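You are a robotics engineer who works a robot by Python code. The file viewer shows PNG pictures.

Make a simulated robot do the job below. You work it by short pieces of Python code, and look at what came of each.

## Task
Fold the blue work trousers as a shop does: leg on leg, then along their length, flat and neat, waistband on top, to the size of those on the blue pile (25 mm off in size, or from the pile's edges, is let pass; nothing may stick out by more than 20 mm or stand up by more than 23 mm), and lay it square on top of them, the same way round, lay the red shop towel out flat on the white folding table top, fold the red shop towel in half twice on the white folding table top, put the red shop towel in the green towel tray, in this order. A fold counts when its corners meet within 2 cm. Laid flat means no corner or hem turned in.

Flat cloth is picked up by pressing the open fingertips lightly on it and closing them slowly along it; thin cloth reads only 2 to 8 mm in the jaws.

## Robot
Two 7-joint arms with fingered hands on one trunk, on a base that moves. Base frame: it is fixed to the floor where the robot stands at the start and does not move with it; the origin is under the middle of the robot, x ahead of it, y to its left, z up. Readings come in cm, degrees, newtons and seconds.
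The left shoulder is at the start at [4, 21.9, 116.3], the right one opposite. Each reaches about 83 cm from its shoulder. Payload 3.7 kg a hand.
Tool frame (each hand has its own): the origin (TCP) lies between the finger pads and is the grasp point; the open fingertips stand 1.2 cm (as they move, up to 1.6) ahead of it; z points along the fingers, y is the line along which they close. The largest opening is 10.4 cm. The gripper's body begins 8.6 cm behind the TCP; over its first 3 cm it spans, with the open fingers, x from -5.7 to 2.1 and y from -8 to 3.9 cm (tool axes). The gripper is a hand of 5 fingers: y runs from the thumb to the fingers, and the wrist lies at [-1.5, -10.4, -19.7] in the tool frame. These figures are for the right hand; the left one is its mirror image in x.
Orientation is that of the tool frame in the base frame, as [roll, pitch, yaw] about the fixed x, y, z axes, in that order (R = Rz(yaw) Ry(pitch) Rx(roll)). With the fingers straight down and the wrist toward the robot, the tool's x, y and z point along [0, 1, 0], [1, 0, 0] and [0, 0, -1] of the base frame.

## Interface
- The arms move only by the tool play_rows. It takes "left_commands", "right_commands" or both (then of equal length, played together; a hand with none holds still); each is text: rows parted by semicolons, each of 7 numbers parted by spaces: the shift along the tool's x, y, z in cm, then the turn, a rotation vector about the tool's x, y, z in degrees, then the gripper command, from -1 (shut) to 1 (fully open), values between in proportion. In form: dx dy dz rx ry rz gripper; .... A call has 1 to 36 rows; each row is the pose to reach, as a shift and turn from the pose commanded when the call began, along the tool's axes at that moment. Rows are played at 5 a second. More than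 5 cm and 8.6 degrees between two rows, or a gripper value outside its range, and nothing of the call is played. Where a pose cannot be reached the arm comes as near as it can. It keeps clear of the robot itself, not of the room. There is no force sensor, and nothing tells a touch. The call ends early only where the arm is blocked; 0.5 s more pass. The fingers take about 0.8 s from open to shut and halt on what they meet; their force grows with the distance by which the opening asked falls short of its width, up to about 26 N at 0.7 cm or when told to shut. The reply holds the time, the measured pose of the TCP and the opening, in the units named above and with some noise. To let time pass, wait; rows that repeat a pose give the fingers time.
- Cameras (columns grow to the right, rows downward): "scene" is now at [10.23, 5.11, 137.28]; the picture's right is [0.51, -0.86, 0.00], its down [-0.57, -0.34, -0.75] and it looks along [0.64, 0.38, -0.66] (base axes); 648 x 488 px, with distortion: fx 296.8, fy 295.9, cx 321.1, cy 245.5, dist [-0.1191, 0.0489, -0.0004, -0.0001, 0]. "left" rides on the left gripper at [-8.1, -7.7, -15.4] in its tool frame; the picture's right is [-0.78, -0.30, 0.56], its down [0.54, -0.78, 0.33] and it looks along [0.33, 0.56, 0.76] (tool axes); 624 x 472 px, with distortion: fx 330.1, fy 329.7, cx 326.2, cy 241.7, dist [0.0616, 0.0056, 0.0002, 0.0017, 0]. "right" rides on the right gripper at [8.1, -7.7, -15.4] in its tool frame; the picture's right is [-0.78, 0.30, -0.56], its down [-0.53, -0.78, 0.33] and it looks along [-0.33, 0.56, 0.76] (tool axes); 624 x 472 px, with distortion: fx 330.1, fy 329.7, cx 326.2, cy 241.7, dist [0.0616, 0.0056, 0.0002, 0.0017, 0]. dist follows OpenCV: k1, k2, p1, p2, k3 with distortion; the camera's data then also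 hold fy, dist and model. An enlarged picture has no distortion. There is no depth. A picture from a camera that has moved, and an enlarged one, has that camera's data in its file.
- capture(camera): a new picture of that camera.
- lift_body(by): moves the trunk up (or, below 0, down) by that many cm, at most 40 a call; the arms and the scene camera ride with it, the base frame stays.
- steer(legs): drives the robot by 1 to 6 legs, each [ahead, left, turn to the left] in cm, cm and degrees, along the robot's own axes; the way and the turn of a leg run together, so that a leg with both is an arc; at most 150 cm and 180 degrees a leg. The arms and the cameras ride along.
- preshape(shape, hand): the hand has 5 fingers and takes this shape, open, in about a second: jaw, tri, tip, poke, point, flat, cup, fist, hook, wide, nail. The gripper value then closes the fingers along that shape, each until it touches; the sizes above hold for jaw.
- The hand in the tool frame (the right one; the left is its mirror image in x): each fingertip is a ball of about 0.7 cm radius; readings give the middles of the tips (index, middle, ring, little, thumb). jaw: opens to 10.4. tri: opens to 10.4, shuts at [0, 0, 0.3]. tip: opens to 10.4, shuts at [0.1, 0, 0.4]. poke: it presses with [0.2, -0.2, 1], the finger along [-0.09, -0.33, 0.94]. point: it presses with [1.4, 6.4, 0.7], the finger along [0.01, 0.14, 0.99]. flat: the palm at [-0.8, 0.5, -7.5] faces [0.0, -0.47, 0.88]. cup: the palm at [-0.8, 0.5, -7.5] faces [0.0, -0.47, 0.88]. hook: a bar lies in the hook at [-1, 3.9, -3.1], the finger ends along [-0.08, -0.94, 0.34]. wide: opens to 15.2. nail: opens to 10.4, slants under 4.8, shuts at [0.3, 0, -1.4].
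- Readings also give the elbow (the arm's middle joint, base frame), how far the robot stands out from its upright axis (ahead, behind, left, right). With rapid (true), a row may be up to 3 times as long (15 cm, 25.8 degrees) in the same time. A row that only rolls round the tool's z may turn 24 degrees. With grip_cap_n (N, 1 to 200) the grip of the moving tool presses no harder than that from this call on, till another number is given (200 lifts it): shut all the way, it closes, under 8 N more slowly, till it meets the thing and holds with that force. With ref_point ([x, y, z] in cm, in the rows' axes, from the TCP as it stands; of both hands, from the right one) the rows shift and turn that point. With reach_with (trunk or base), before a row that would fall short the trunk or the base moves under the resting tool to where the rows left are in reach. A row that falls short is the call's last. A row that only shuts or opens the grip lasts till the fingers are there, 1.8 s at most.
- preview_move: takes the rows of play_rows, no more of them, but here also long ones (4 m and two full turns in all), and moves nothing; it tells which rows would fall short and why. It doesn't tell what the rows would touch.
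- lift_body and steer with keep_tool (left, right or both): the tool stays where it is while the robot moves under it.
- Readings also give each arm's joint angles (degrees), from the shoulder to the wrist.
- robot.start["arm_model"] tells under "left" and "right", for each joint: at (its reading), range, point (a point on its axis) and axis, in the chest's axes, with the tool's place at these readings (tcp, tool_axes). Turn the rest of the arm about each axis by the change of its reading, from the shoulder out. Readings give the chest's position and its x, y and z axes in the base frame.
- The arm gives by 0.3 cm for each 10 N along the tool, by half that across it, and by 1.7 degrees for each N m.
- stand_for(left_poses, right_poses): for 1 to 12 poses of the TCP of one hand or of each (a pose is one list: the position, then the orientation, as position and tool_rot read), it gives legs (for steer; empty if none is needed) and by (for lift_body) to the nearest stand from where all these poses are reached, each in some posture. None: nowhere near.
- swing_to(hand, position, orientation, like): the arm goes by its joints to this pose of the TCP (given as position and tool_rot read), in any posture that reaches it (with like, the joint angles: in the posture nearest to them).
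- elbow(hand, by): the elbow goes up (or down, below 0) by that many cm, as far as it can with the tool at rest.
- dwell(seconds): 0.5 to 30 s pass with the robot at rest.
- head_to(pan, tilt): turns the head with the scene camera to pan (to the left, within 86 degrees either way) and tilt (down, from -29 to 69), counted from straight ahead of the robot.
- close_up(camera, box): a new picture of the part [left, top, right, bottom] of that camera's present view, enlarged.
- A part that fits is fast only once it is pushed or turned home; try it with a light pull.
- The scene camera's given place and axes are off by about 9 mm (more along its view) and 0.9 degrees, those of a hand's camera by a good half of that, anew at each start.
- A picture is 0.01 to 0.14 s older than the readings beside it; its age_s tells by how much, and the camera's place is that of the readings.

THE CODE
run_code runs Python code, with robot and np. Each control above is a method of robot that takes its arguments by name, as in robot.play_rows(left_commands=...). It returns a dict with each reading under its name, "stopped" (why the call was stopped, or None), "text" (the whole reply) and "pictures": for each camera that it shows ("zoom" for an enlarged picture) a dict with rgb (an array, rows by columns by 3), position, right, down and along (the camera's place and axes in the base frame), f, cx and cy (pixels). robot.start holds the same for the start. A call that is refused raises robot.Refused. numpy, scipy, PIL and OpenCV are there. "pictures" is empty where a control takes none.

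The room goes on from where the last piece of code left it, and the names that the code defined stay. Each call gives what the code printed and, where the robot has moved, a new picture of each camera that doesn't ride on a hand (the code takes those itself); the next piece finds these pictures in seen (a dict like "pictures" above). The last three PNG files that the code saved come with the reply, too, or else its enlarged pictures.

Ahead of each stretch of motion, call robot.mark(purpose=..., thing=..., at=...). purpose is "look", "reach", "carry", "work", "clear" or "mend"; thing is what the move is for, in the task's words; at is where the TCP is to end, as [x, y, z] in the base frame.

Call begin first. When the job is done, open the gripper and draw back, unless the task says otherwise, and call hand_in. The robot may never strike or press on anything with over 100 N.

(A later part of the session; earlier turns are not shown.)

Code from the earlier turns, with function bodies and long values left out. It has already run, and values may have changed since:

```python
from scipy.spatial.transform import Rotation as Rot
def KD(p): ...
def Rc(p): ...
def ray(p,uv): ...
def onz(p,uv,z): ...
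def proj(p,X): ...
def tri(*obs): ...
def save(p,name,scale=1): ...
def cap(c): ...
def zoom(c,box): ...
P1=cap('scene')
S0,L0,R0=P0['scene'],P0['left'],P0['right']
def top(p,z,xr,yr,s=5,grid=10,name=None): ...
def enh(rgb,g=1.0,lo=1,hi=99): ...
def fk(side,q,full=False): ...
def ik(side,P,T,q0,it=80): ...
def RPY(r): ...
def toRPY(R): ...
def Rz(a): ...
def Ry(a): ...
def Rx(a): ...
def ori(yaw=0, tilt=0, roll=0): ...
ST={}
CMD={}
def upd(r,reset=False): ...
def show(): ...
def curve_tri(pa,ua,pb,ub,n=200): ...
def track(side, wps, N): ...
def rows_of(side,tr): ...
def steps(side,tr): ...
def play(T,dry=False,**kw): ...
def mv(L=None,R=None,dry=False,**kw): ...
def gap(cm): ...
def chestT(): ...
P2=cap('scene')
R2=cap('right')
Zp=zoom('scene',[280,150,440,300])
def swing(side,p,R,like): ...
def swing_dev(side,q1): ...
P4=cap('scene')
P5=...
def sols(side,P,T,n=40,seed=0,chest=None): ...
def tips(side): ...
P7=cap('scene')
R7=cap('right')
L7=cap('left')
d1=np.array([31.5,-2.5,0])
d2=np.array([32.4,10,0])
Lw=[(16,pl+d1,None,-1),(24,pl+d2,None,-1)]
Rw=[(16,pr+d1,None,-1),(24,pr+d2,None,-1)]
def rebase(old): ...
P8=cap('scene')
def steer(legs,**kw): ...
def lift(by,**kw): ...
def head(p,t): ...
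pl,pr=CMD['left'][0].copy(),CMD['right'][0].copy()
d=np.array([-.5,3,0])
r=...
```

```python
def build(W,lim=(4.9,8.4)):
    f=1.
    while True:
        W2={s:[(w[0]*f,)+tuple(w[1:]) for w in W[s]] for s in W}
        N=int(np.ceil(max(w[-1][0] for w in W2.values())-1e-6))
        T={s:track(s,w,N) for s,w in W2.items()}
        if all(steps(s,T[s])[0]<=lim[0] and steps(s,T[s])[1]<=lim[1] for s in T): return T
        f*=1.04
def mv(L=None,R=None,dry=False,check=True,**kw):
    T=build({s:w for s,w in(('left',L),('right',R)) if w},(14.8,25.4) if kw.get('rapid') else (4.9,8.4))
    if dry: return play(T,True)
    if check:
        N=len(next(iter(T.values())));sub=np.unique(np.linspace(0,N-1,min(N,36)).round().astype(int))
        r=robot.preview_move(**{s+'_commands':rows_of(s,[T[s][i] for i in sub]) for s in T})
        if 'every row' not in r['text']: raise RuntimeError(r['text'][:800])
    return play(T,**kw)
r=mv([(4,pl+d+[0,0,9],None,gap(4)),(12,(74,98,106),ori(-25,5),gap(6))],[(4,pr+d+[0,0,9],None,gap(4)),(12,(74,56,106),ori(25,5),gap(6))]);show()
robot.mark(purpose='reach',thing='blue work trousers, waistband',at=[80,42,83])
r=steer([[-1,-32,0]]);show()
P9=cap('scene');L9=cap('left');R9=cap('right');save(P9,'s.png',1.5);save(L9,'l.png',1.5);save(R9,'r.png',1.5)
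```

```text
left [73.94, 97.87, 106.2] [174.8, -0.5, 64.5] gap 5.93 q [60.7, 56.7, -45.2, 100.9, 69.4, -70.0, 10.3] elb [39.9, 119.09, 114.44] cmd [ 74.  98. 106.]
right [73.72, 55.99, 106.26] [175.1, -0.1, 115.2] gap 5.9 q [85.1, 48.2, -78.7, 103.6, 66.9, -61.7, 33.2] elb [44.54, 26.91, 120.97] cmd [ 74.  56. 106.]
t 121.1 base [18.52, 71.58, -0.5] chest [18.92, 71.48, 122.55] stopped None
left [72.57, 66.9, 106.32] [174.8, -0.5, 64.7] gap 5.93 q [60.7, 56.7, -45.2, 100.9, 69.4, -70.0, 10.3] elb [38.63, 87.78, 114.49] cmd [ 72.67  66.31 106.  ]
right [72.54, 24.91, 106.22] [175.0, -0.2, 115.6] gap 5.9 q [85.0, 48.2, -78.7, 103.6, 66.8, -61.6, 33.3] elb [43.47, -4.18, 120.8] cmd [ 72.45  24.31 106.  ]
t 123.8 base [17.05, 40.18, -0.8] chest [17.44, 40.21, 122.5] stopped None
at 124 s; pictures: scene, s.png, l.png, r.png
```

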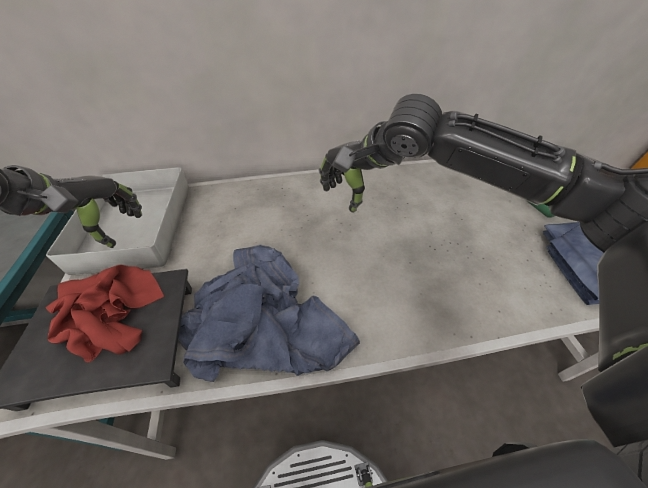

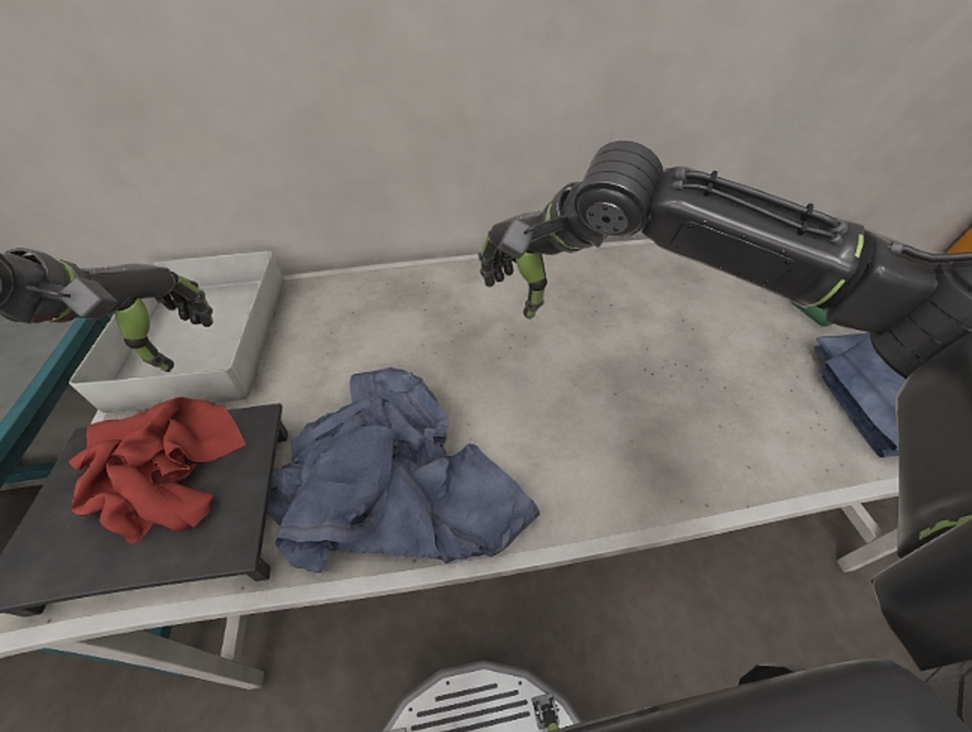

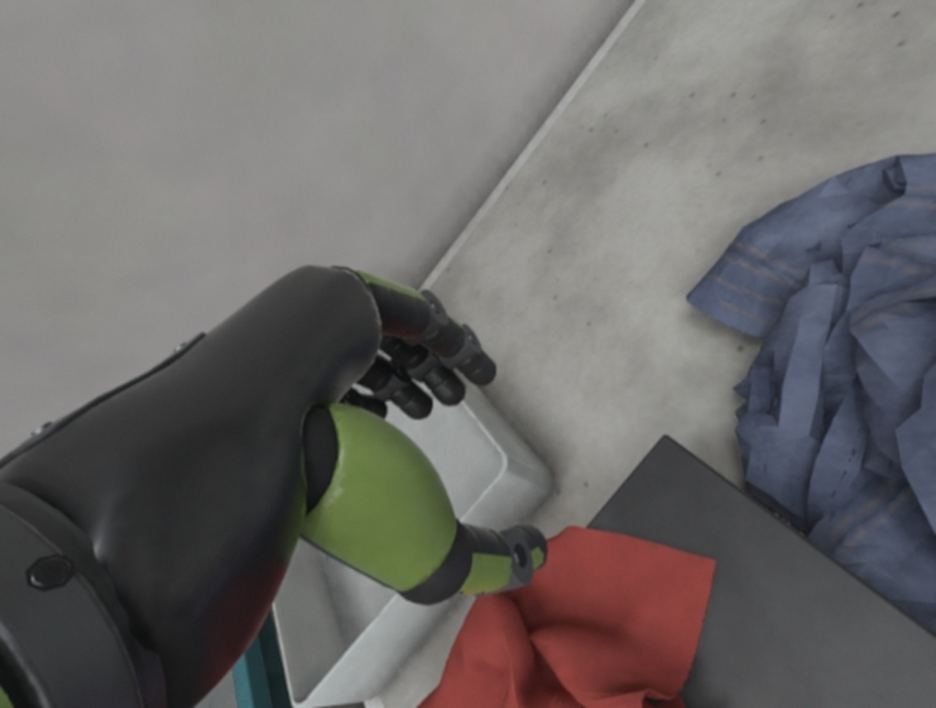

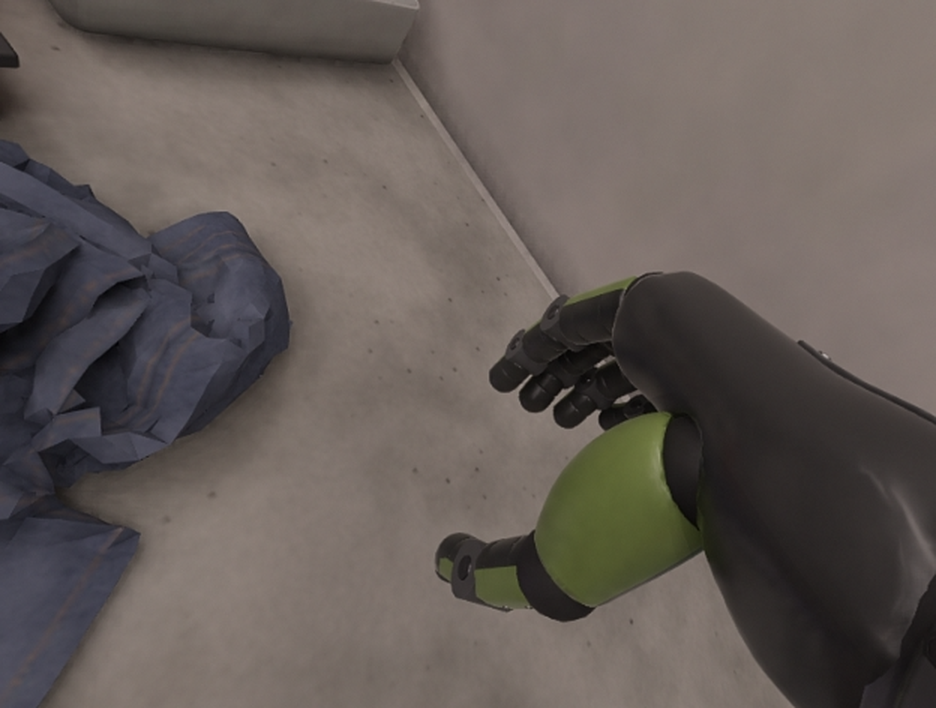

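```python
def steer(legs,**kw):
    old={s:(np.array(ST[s+'_position']),RPY(ST[s+'_tool_rot'])) for s in CMD}
    r=upd(robot.steer(legs=legs,**kw))
    for s in CMD:
        p,R=CMD[s];p0,R0_=old[s];p1,R1=np.array(ST[s+'_position']),RPY(ST[s+'_tool_rot']);Q=R1@R0_.T
        CMD[s]=(p1+Q@(p-p0),Q@R)
    if r['stopped']: print('STOPPED',r['stopped']);upd(r,True)
    return r
upd(ST|{'pictures':{}},True)
CAL=[S0,L0,R0,P1,P2,R2,P4,P5,P7,R7,L7,P9,L9,R9]
def zs(c,box,name,s=1.6,g=.75):
    z=zoom(c,box);a=z['rgb'].astype('f4');hi=np.percentile(a,99.5);m=(a[...,2]>a[...,0]*1.12)
    if m.mean()>.1: hi=np.percentile(a[m][:,2],99.5)*1.1
    save((np.clip(a/hi,0,1)**g*255).astype('u1'),name,s);return z
Zs=zs('scene',[205,235,315,320],'z1.png');Zl=zs('left',[445,90,624,260],'z2.png');Zr=zs('right',[0,125,230,330],'z3.png')
```

```text
at 124 s; pictures: z1.png, z2.png, z3.png
```

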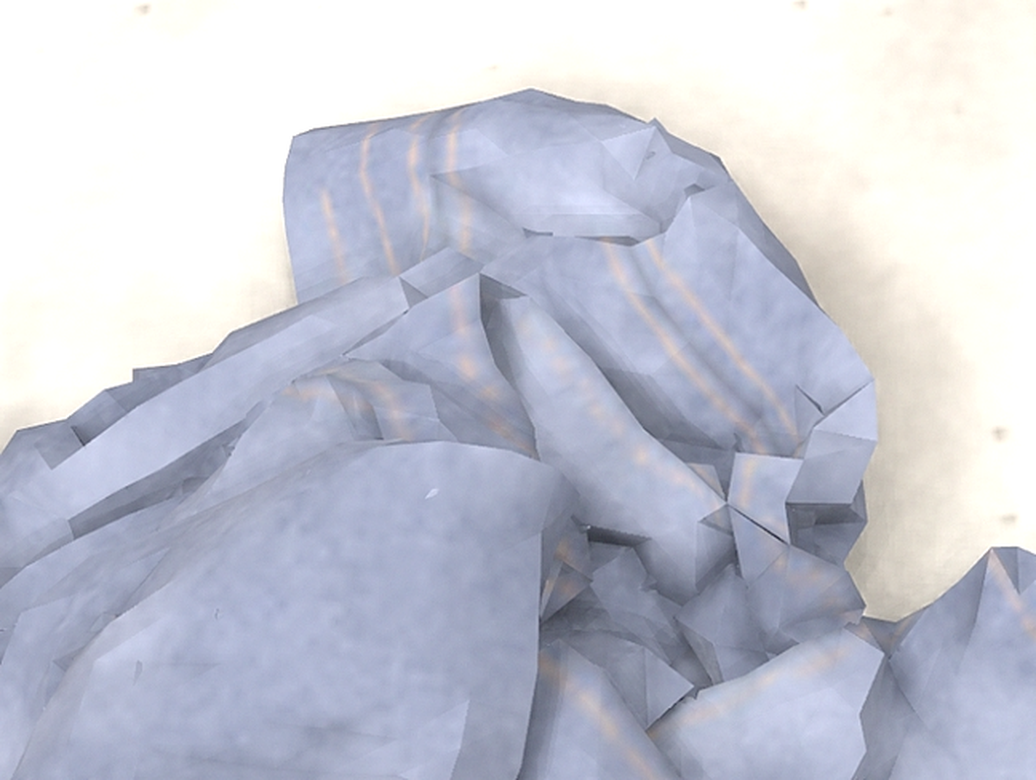

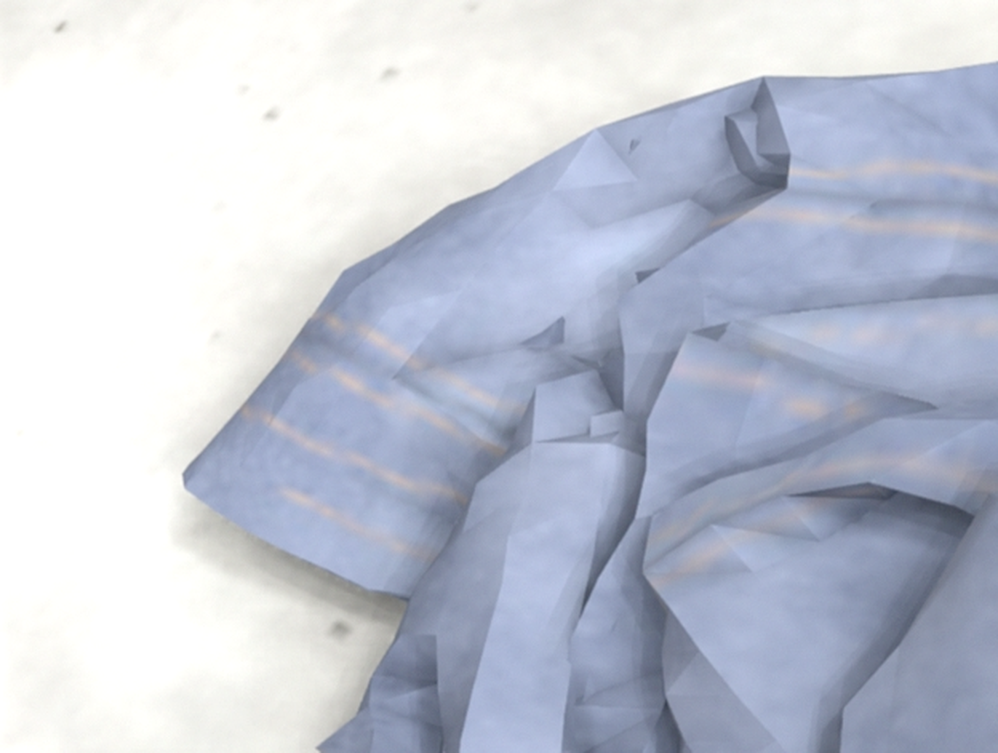

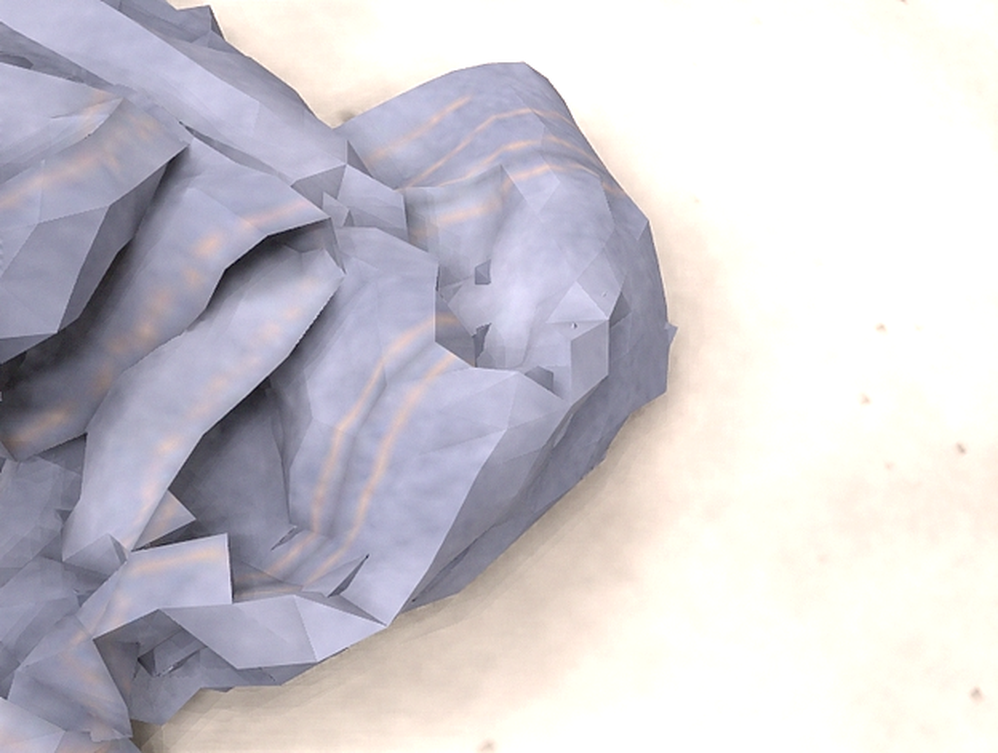

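```python
Zs2=zs('scene',[170,290,290,385],'z1.png');Zs3=zs('scene',[260,285,370,385],'z2.png');Zr2=zs('right',[0,300,160,472],'z3.png')
print('fold corner',tri((Zs,(294/1.6,137/1.6)),(Zl,(184/1.6,478/1.6)),(Zr,(522/1.6,63/1.6))))
```

```text
fold corner (array([84.49, 50.42, 82.23]), [0.36, 0.27, 0.24])
at 124 s; pictures: z1.png, z2.png, z3.png
```

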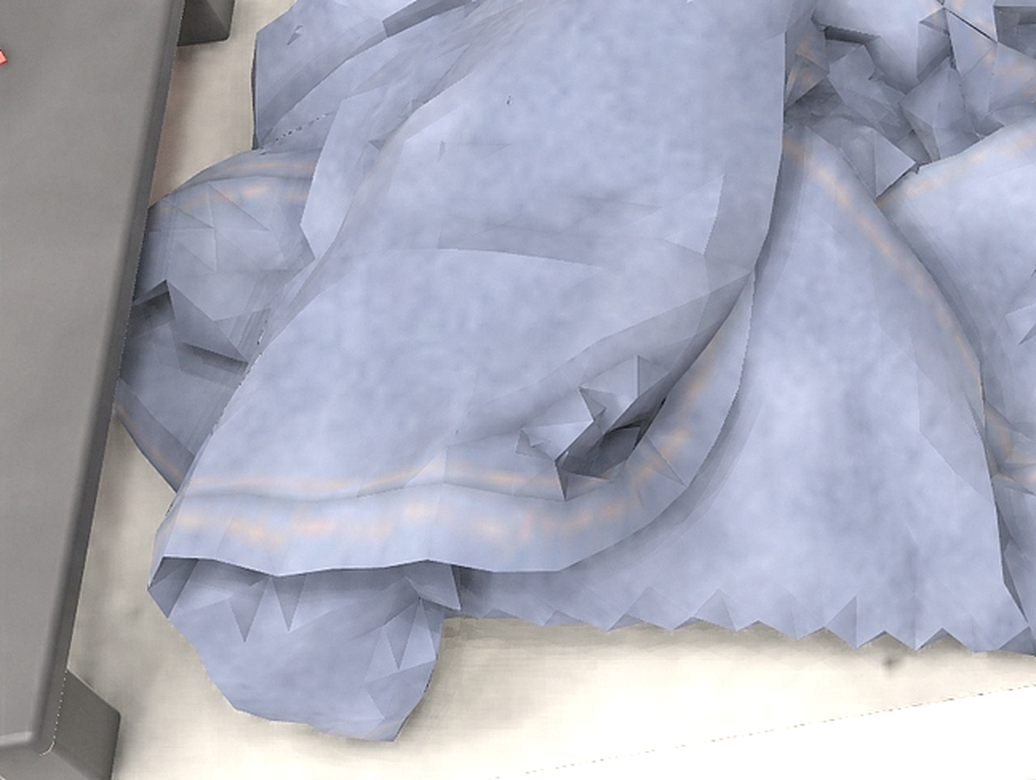

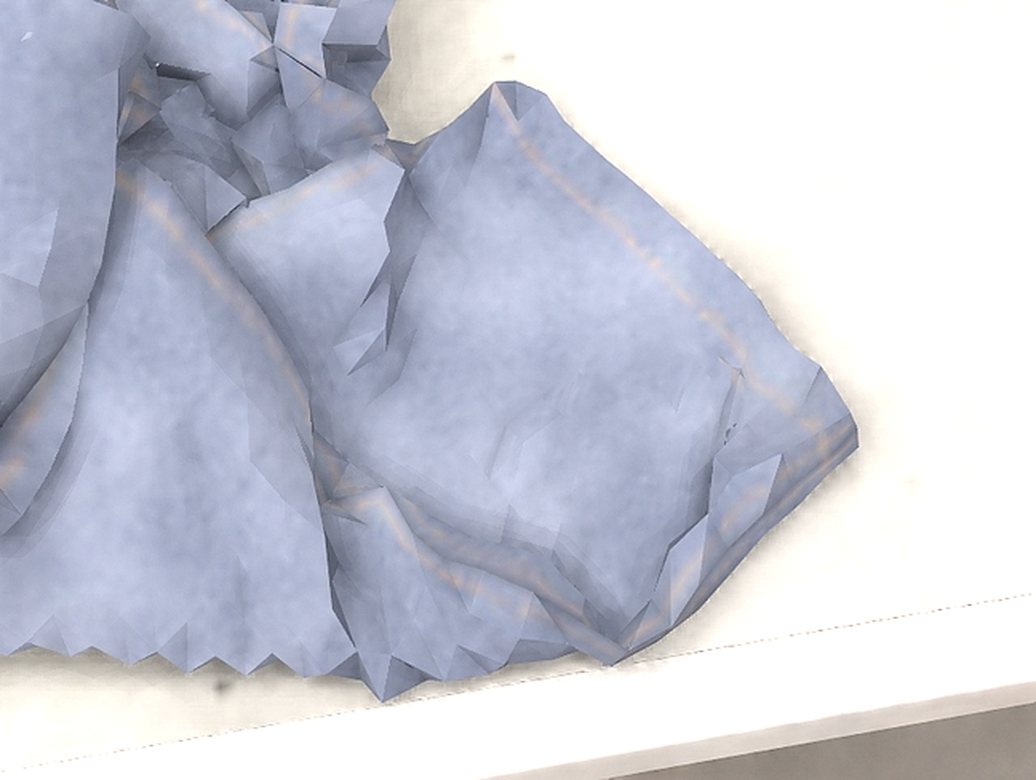

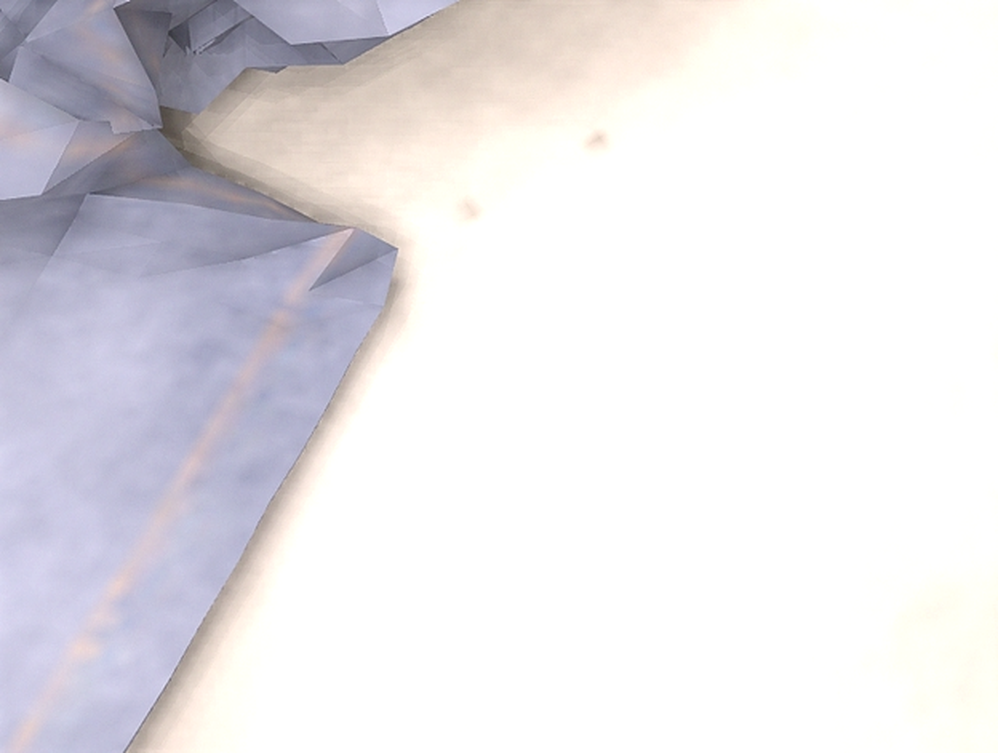

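```python
from scipy.optimize import least_squares
from scipy.spatial import cKDTree
from scipy import ndimage as ndi
CAL=[('scene',S0),('left',L0),('right',R0),('scene',P1),('scene',P2),('right',R2),('scene',P4),('scene',P5),('scene',P7),('right',R7),('left',L7),('scene',P9),('left',L9),('right',R9),('scene',P8)]
def specks(p,thr=.035):
    g=p['rgb'].astype('f4').mean(2)
    a=ndi.gaussian_filter(g,.9);b=ndi.median_filter(g,9);d=(b-a)/b
    flat=(ndi.maximum_filter(b,11)-ndi.minimum_filter(b,11))/b<.16
    m=(d==ndi.maximum_filter(d,7))&(d>thr)&flat&(b>95)
    out=[]
    for v,u in zip(*np.nonzero(m)):
        if 3<u<g.shape[1]-4 and 3<v<g.shape[0]-4:
            w=np.clip(d[v-2:v+3,u-2:u+3]-d[v,u]*.3,0,None);yy,xx=np.mgrid[-2:3,-2:3]
            out.append((u+(w*xx).sum()/w.sum(),v+(w*yy).sum()/w.sum()))
    out=np.array(out);X=onz(p,out,80.3).reshape(-1,3)
    k=(X[:,0]>50)&(X[:,0]<116)&(X[:,1]>-85)&(X[:,1]<92)
    return out[k]
SP=[specks(p) for c,p in CAL];print([len(s) for s in SP])
def corr(p,x):
    q=dict(p);R=Rc(p);q['position']=np.array(p['position'])+R@x[:3];R2_=R@Rot.from_rotvec(np.radians(x[3:6])).as_matrix()
    q['right'],q['down'],q['along']=R2_.T;return q
IDX={'scene':0,'left':6,'right':12}
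x=np.zeros(19);x[18]=80.3
def pts(x): return [onz(corr(p,x[IDX[c]:IDX[c]+6]),s,x[18]).reshape(-1,3)[:,:2] for (c,p),s in zip(CAL,SP)]
for it,rad in enumerate([1.6,1.4,1.0,.8,.6,.5]):
    X=pts(x);M=[]
    for i in range(len(X)):
        for j in range(i):
            if len(X[i]) and len(X[j]):
                d,k=cKDTree(X[j]).query(X[i]);d2,k2=cKDTree(X[i]).query(X[j])
                a=np.nonzero((d<rad)&(k2[k]==np.arange(len(k))))[0]
                if len(a)>=3: M.append((i,j,a,k[a]))
    def f(x):
        X=pts(x);r=np.concatenate([(X[i][a]-X[j][b]).ravel()/.25 for i,j,a,b in M])
        return np.r_[r,x[:18]/np.r_[[.55]*3,[.52]*3,[.3]*3,[.3]*3,[.3]*3,[.3]*3]*2]
    s_=least_squares(f,x,loss='soft_l1');x=s_.x
    print(rad,sum(len(m[2]) for m in M),np.median(abs(s_.fun[:-18]))*.25,x)
XC=x.copy()
```

```text
[48, 22, 48, 39, 52, 33, 48, 78, 67, 43, 22, 56, 23, 43, 39]
1.6 1450 0.052911813890636594 [ 0.83  0.01 -0.58  0.05 -0.91 -0.37  0.18  0.25 -0.26 -0.14 -0.12 -0.42
 -0.46  0.17 -0.24  0.52  0.53 -0.29 79.9 ]
1.4 1478 0.05195842247477778 [ 0.87  0.03 -0.58  0.06 -0.94 -0.38  0.17  0.26 -0.24 -0.13 -0.11 -0.44
 -0.49  0.19 -0.22  0.54  0.55 -0.29 79.88]
1.0 1463 0.05137160239558369 [ 0.87  0.02 -0.58  0.05 -0.94 -0.38  0.17  0.26 -0.24 -0.13 -0.11 -0.43
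 -0.48  0.19 -0.22  0.54  0.54 -0.29 79.88]
0.8 1455 0.05084616786396623 [ 0.87  0.02 -0.58  0.06 -0.94 -0.38  0.18  0.26 -0.23 -0.13 -0.11 -0.43
 -0.48  0.19 -0.22  0.54  0.54 -0.29 79.88]
0.6 1448 0.05108025476477707 [ 0.87  0.01 -0.59  0.05 -0.94 -0.37  0.17  0.25 -0.23 -0.13 -0.11 -0.43
 -0.46  0.18 -0.23  0.54  0.53 -0.29 79.89]
0.5 1436 0.05078850897806397 [ 0.88 -0.01 -0.59  0.05 -0.94 -0.37  0.17  0.24 -0.24 -0.13 -0.11 -0.43
 -0.45  0.18 -0.23  0.54  0.53 -0.29 79.9 ]
at 124 s; pictures: none, as the robot has not moved
```

```python
TZ=79.9
def C_(c,p): return corr(p,XC[IDX[c]:IDX[c]+6])
def cap(c): return C_(c,robot.capture(camera=c)['pictures'][c])
def zoom(c,box): return C_(c,robot.close_up(camera=c,box=[int(b) for b in box])['pictures']['zoom'])
Zs,Zl,Zr=C_('scene',Zs),C_('left',Zl),C_('right',Zr)
print('fold corner',tri((Zs,(294/1.6,137/1.6)),(Zl,(184/1.6,478/1.6)),(Zr,(522/1.6,63/1.6))))
print('line1 end',tri((Zs,(324/1.6,190/1.6)),(Zl,(281/1.6,491/1.6)),(Zr,(468/1.6,99/1.6))))
print('dent',tri((Zs,(433/1.6,174/1.6)),(Zl,(396/1.6,376/1.6)),(Zr,(502/1.6,167/1.6))))
print('cover',tri((Zs,(400/1.6,278/1.6)),(Zl,(534/1.6,440/1.6)),(Zr,(346/1.6,166/1.6))))
Zp_,R2_c=C_('scene',Zp),C_('right',R2);s=1.6;h=1.5
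for n,a,b in[('waist far',(299,421),(395,235)),('waist near',(462,659),(310,346)),('bottom near',(455,695),(291,374)),('under far',(303,353),(433,242)),('tray NL',(377,260),(503,266)),('tray FL',(148,110),(481,184))]:
    print(n,tri((Zp_,(a[0]/s,a[1]/s)),(R2_c,(b[0]/h,b[1]/h))))
a=top(Zp_,84,(40,85),(-85,-30),16,grid=5,name='t2.png')
```

```text
fold corner (array([84.24, 50.75, 82.42]), [0.14, 0.17, 0.03])
line1 end (array([81.7 , 49.92, 82.46]), [0.02, 0.01, 0.02])
dent (array([80.27, 46.47, 84.05]), [0.02, 0.04, 0.05])
cover (array([75.84, 47.37, 85.02]), [0.07, 0.04, 0.04])
waist far (array([ 67.13, -36.09,  84.52]), [0.07, 0.07])
waist near (array([ 48.58, -34.93,  83.33]), [0.02, 0.02])
bottom near (array([ 48.98, -35.01,  80.31]), [0.05, 0.05])
under far (array([ 73.54, -39.86,  83.77]), [0.06, 0.06])
tray NL (array([ 79.24, -48.55,  84.51]), [0.09, 0.09])
tray FL (array([105.24, -44.08,  84.37]), [0.05, 0.05])
at 124 s; pictures: t2.png
```

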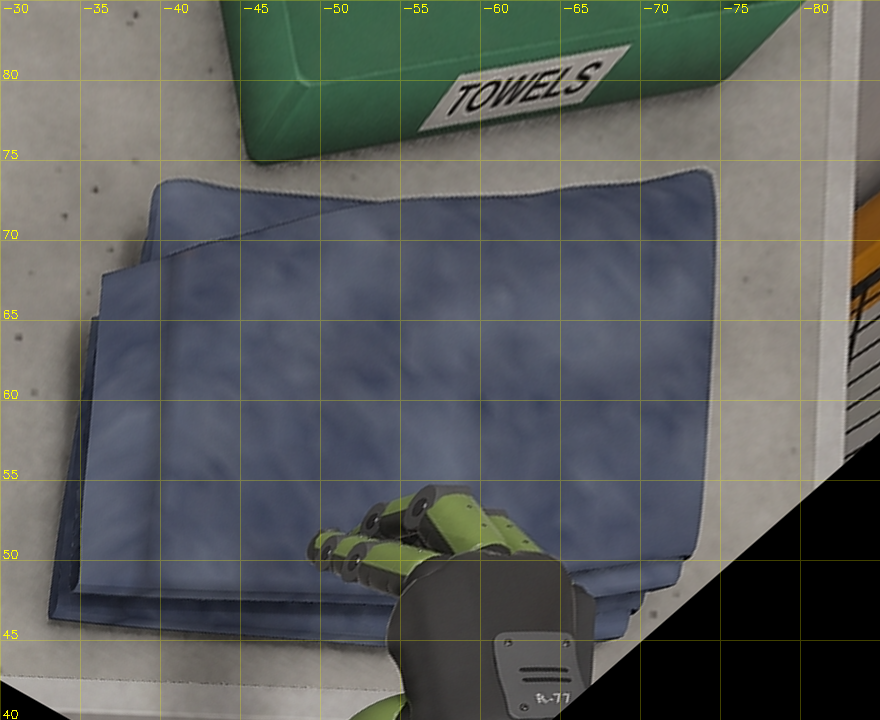

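```python
robot.mark(purpose='reach',thing='blue work trousers, waistband',at=[82.7,48.2,81.7])
Lw=[(7,(81,52,95),ori(-8,3),gap(6)),(11,(82.7,48.2,86),ori(-3,0),gap(6)),(15,(82.7,48.2,81.6),ori(-3,0),gap(6))]
Rw=[(14,(68,8,122),ori(45,45),gap(8))]
r=mv(Lw,Rw);show();print(tips('left'))
save(cap('left'),'l.png',1.5)
```

```text
left [82.71, 48.0, 81.85] [-180.0, 0.3, 86.8] gap 6.15 q [55.5, 11.2, -61.9, 54.1, 27.9, -54.8, 42.0] elb [48.0, 66.52, 105.29] cmd [82.7 48.2 81.6]
right [67.93, 8.17, 121.91] [134.8, -0.1, 134.9] gap 7.78 q [66.9, 84.8, -53.9, 100.4, 147.1, -36.8, -55.3] elb [25.82, -13.13, 121.8] cmd [ 68.   8. 122.]
t 127.8 base [17.05, 40.18, -0.8] chest [17.49, 40.12, 122.44] stopped None
[[86.41 47.2  81.42]
 [86.44 48.85 81.43]
 [86.66 50.59 81.85]
 [86.97 51.95 83.03]
 [79.03 48.23 81.59]]
at 128 s; pictures: scene, l.png
```

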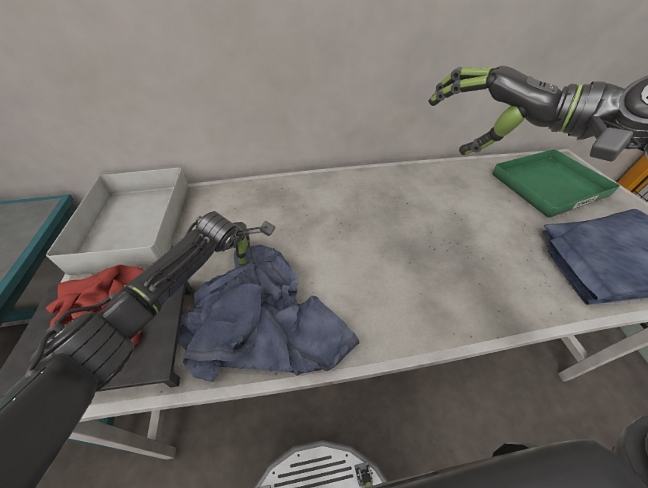

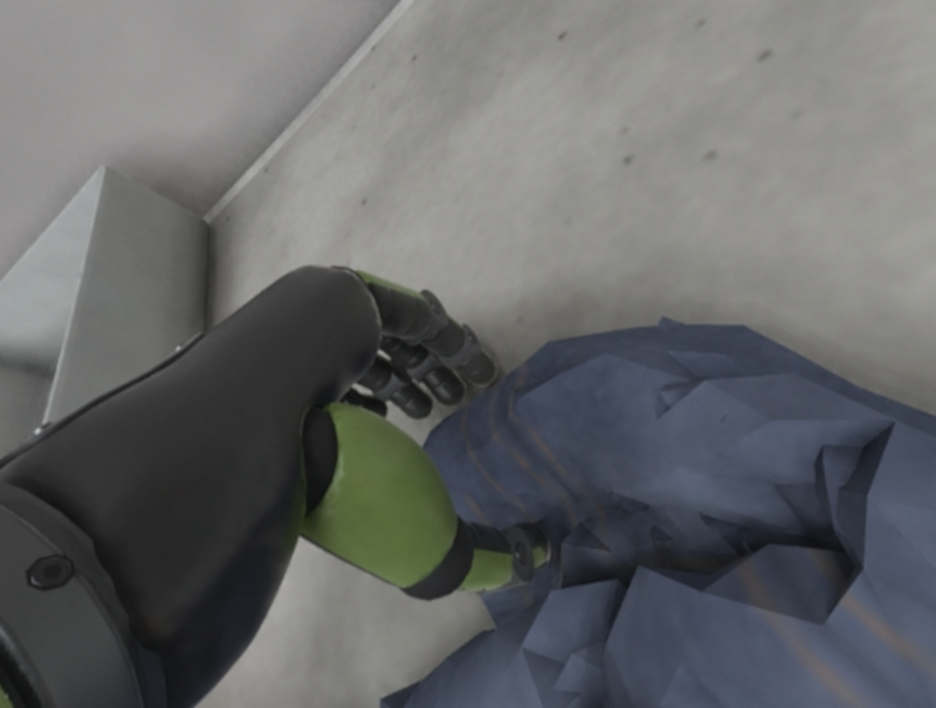

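```python
r=mv([(7,None,None,-1),(9,None,None,-1)]);print(ST['left_finger_gap'],ST['left_fingertips'])
robot.mark(purpose='carry',thing='blue work trousers',at=[74,38,160])
r=mv([(6,(82,46,94),ori(-5,8),-1),(26,(74,38,160),ori(-15,50),-1)]);show();print(ST['left_fingertips'])
head(-3,8)
PA=cap('scene');save(PA,'s.png',1.6);RA=cap('right');save(RA,'r.png',1.5)
```

```text
1.15 [[-0.55, 1.42, 0.44], [1.21, 1.22, 0.34], [2.87, 0.8, -0.01], [4.18, 1.05, -1.21], [-0.16, -0.41, -0.08]]
left [73.87, 37.8, 159.86] [129.9, -0.1, 75.3] gap 0.53 q [120.8, 0.0, -40.1, 59.0, 33.3, -78.4, 31.2] elb [47.82, 61.09, 140.46] cmd [ 74.  38. 160.]
right [68.02, 7.91, 121.84] [134.9, -0.1, 135.1] gap 7.78 q [66.6, 85.0, -54.0, 100.6, 147.5, -36.5, -55.8] elb [25.53, -13.11, 122.22] cmd [ 68.   8. 122.]
t 136.6 base [17.04, 40.18, -0.8] chest [17.66, 40.09, 122.55] stopped None
[[-0.17, 1.39, 0.38], [1.13, 1.0, 0.39], [2.81, 0.44, -0.04], [4.33, 0.55, -1.2], [-0.01, -0.47, 0.13]]
at 139 s; pictures: scene, s.png, r.png
```

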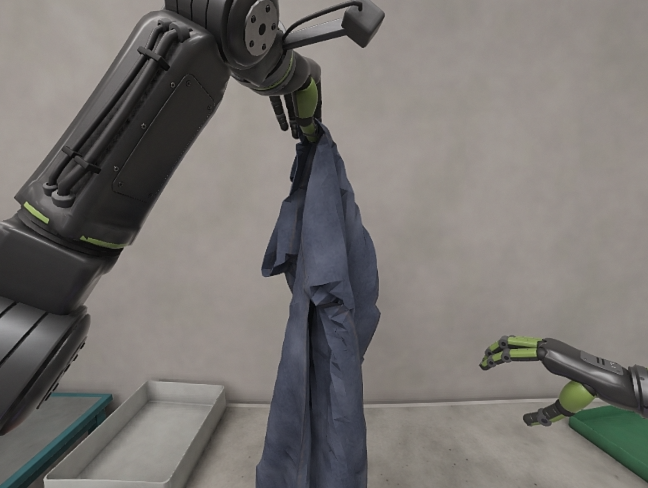

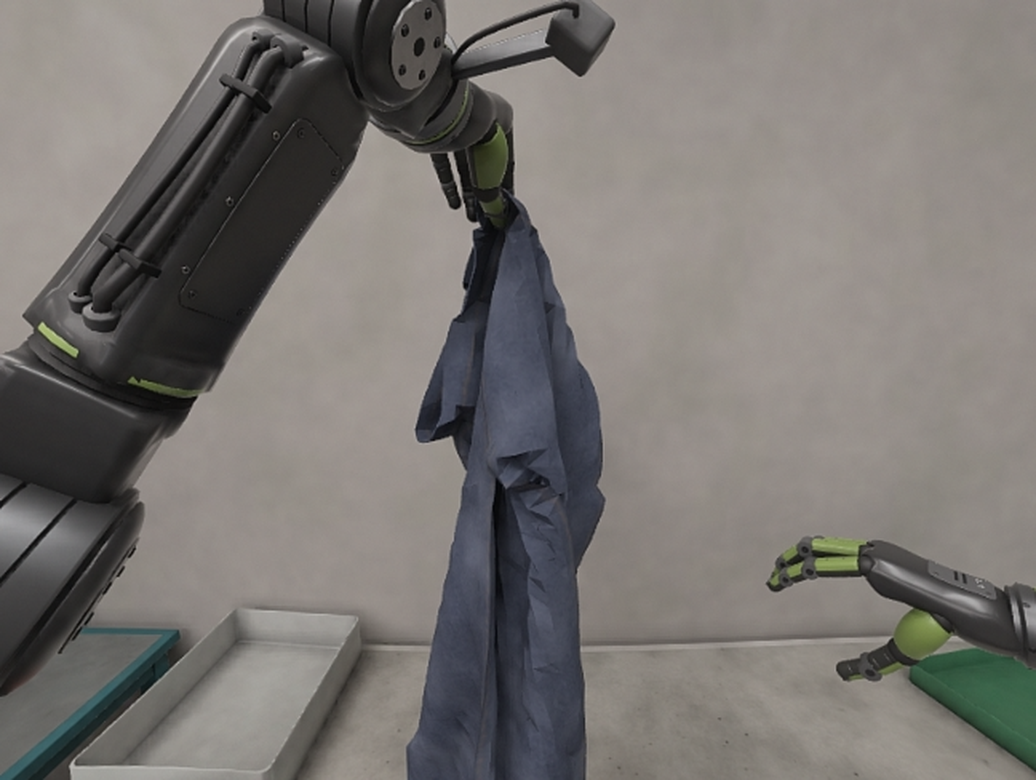

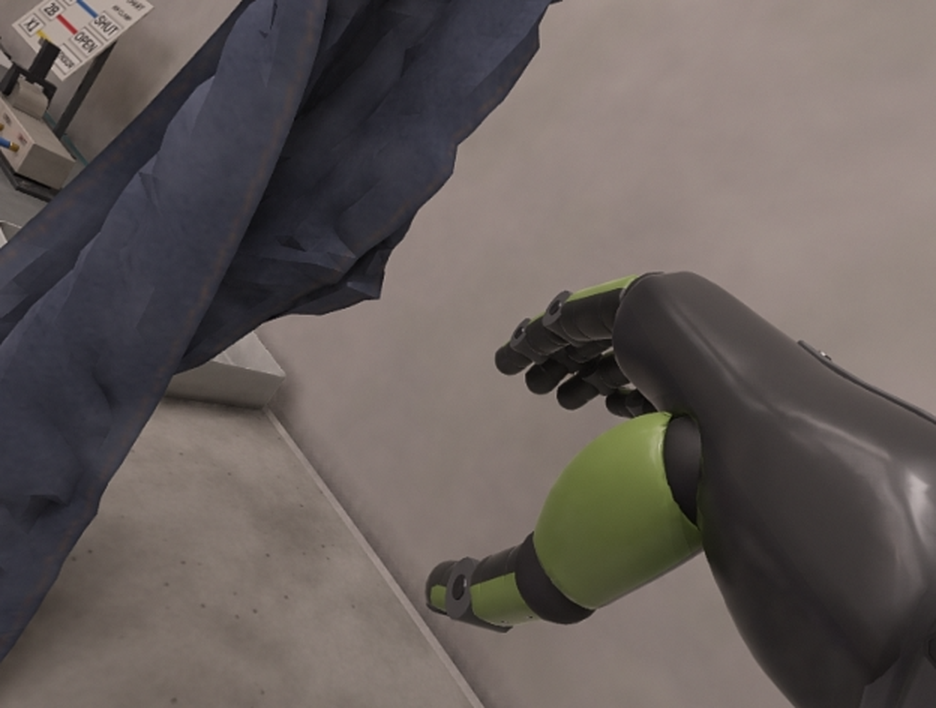

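```python
Zs=zs('scene',[250,110,380,230],'z1.png');Zs2=zs('scene',[245,210,395,350],'z2.png');Zl=zs('left',[200,220,624,472],'z3.png')
```

```text
at 141 s; pictures: z1.png, z2.png, z3.png
```

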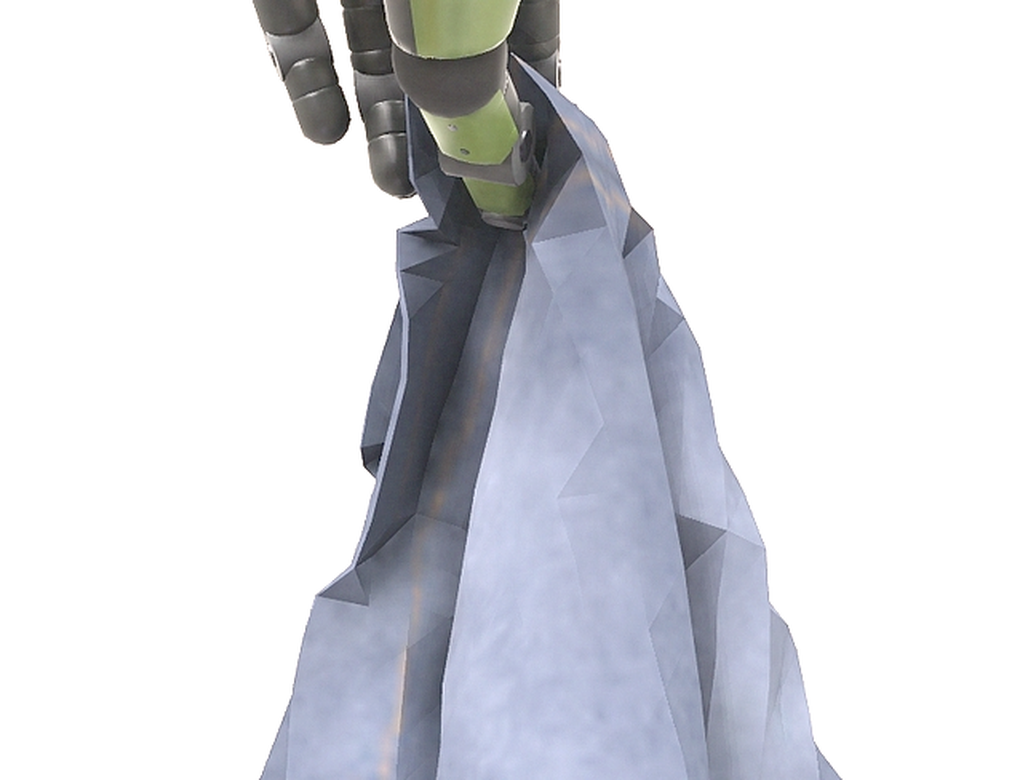

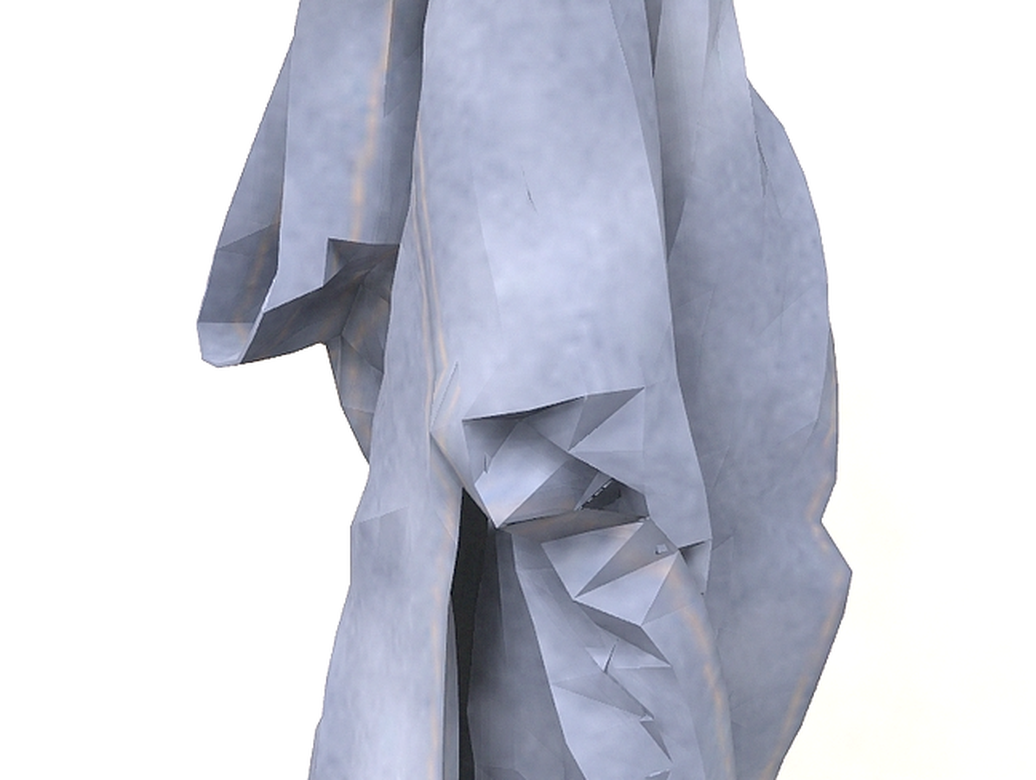

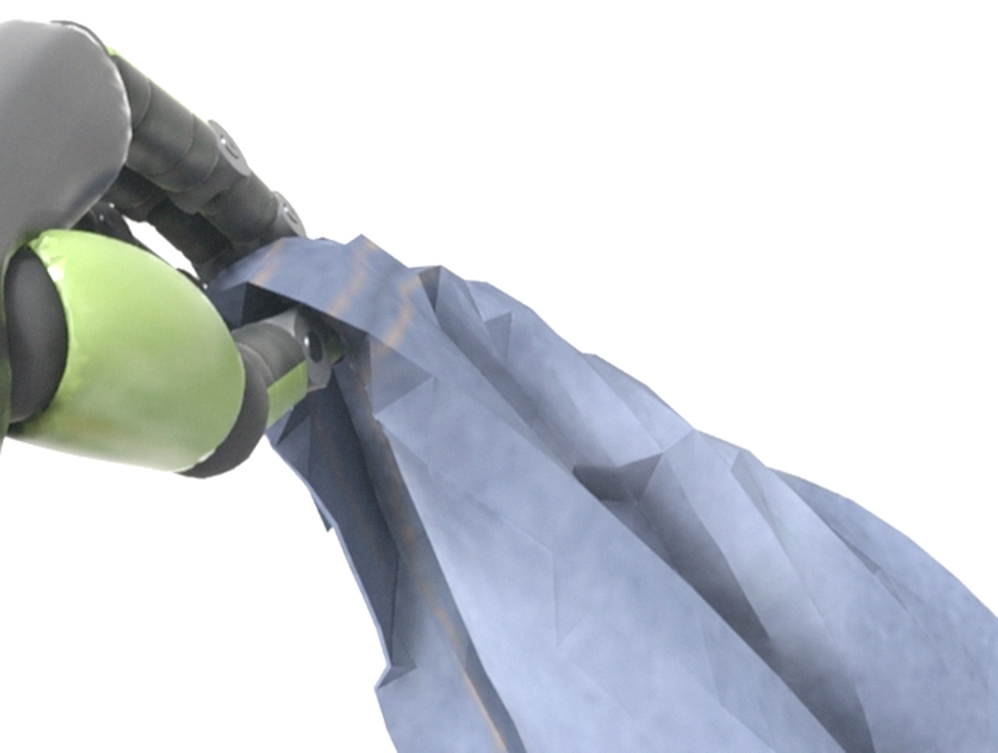

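```python
def vcam(side,P,R):
    m=1 if side=='right' else -1
    Rr=np.array([[-.78,.30*m,-.56*m],[-.53*m,-.78,.33],[-.33*m,.56,.76]]).T
    A=R@Rr
    return dict(position=np.array(P)+R@[8.1*m,-7.7,-15.4],right=A[:,0],down=A[:,1],along=A[:,2],f=330.1,fy=329.7,cx=326.2,cy=241.7,dist=np.zeros(5))
T_=[(74,38,160),(74,38,145),(74,38,128)]
for P_,R_ in[((72,14,140),ori(60,60)),((74,14,142),ori(70,70)),((76,12,144),ori(75,60)),((76,12,146),ori(85,65))]:
    print(P_,proj(vcam('right',P_,R_),T_).round().tolist(),[o for o in sols('right',P_,R_,6)][:3])
save(cap('scene'),'s.png')
```

```text
(72, 14, 140) [[287.0, 57.0], [211.0, 164.0], [118.0, 297.0]] [(23.7, array([ 75.,  23.,  17.,  75.,  85., -91., -30.]), array([ 50.,   5., 117.])), (41.1, array([ 73.,  39.,  -5.,  76., 107., -74., -31.]), array([ 46.,  -2., 117.])), (38.9, array([ 73.,  37.,  -2.,  75., 104., -76., -31.]), array([ 46.,  -1., 117.]))]
(74, 14, 142) [[267.0, 120.0], [197.0, 219.0], [98.0, 361.0]] [(25.2, array([ 80.,  21.,  17.,  58.,  96., -90., -41.]), array([ 50.,   6., 119.])), (36.0, array([ 78.,  32.,  -2.,  58., 115., -79., -44.]), array([ 48.,   1., 119.])), (35.2, array([ 78.,  31.,  -1.,  58., 114., -80., -44.]), array([ 48.,   1., 119.]))]
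(76, 12, 144) [[275.0, 102.0], [204.0, 203.0], [117.0, 327.0]] []
(76, 12, 146) [[281.0, 155.0], [216.0, 251.0], [131.0, 378.0]] []
at 141 s; pictures: s.png
```

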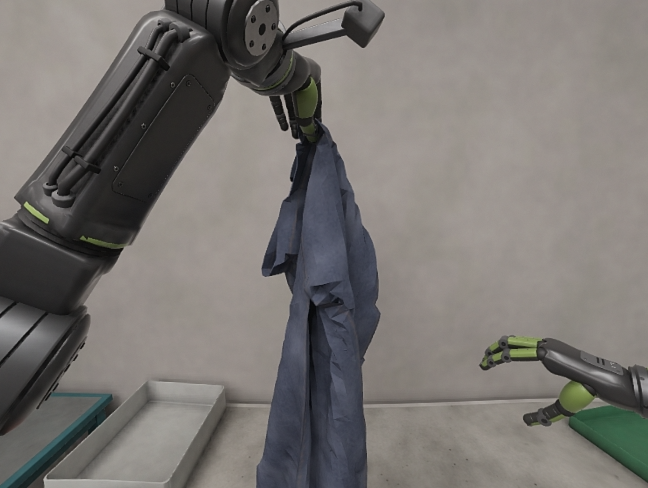

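```python
robot.mark(purpose='reach',thing='blue work trousers, waistband corner',at=[74,32,145])
r=swing('right',(73,16,140),ori(62,62),[75,35,-5,70,105,-75,-30]);show()
RA=cap('right');save(RA,'r.png',1.5)
Zr=zs('right',[60,20,360,350],'z1.png')
```

```text
left [74.11, 37.94, 159.92] [130.0, 0.0, 75.1] gap 0.52 q [121.7, 0.3, -41.2, 58.3, 34.4, -77.9, 31.6] elb [47.88, 61.06, 140.62] cmd [ 74.  38. 160.]
right [72.93, 15.93, 139.93] [117.7, -0.1, 152.2] gap 7.79 q [72.6, 35.3, -4.0, 74.2, 106.8, -73.2, -33.2] elb [46.55, 0.14, 116.4] cmd [ 73.  16. 140.]
t 144.3 base [17.04, 40.18, -0.8] chest [17.67, 40.04, 122.49] stopped None
at 144 s; pictures: scene, r.png, z1.png
```

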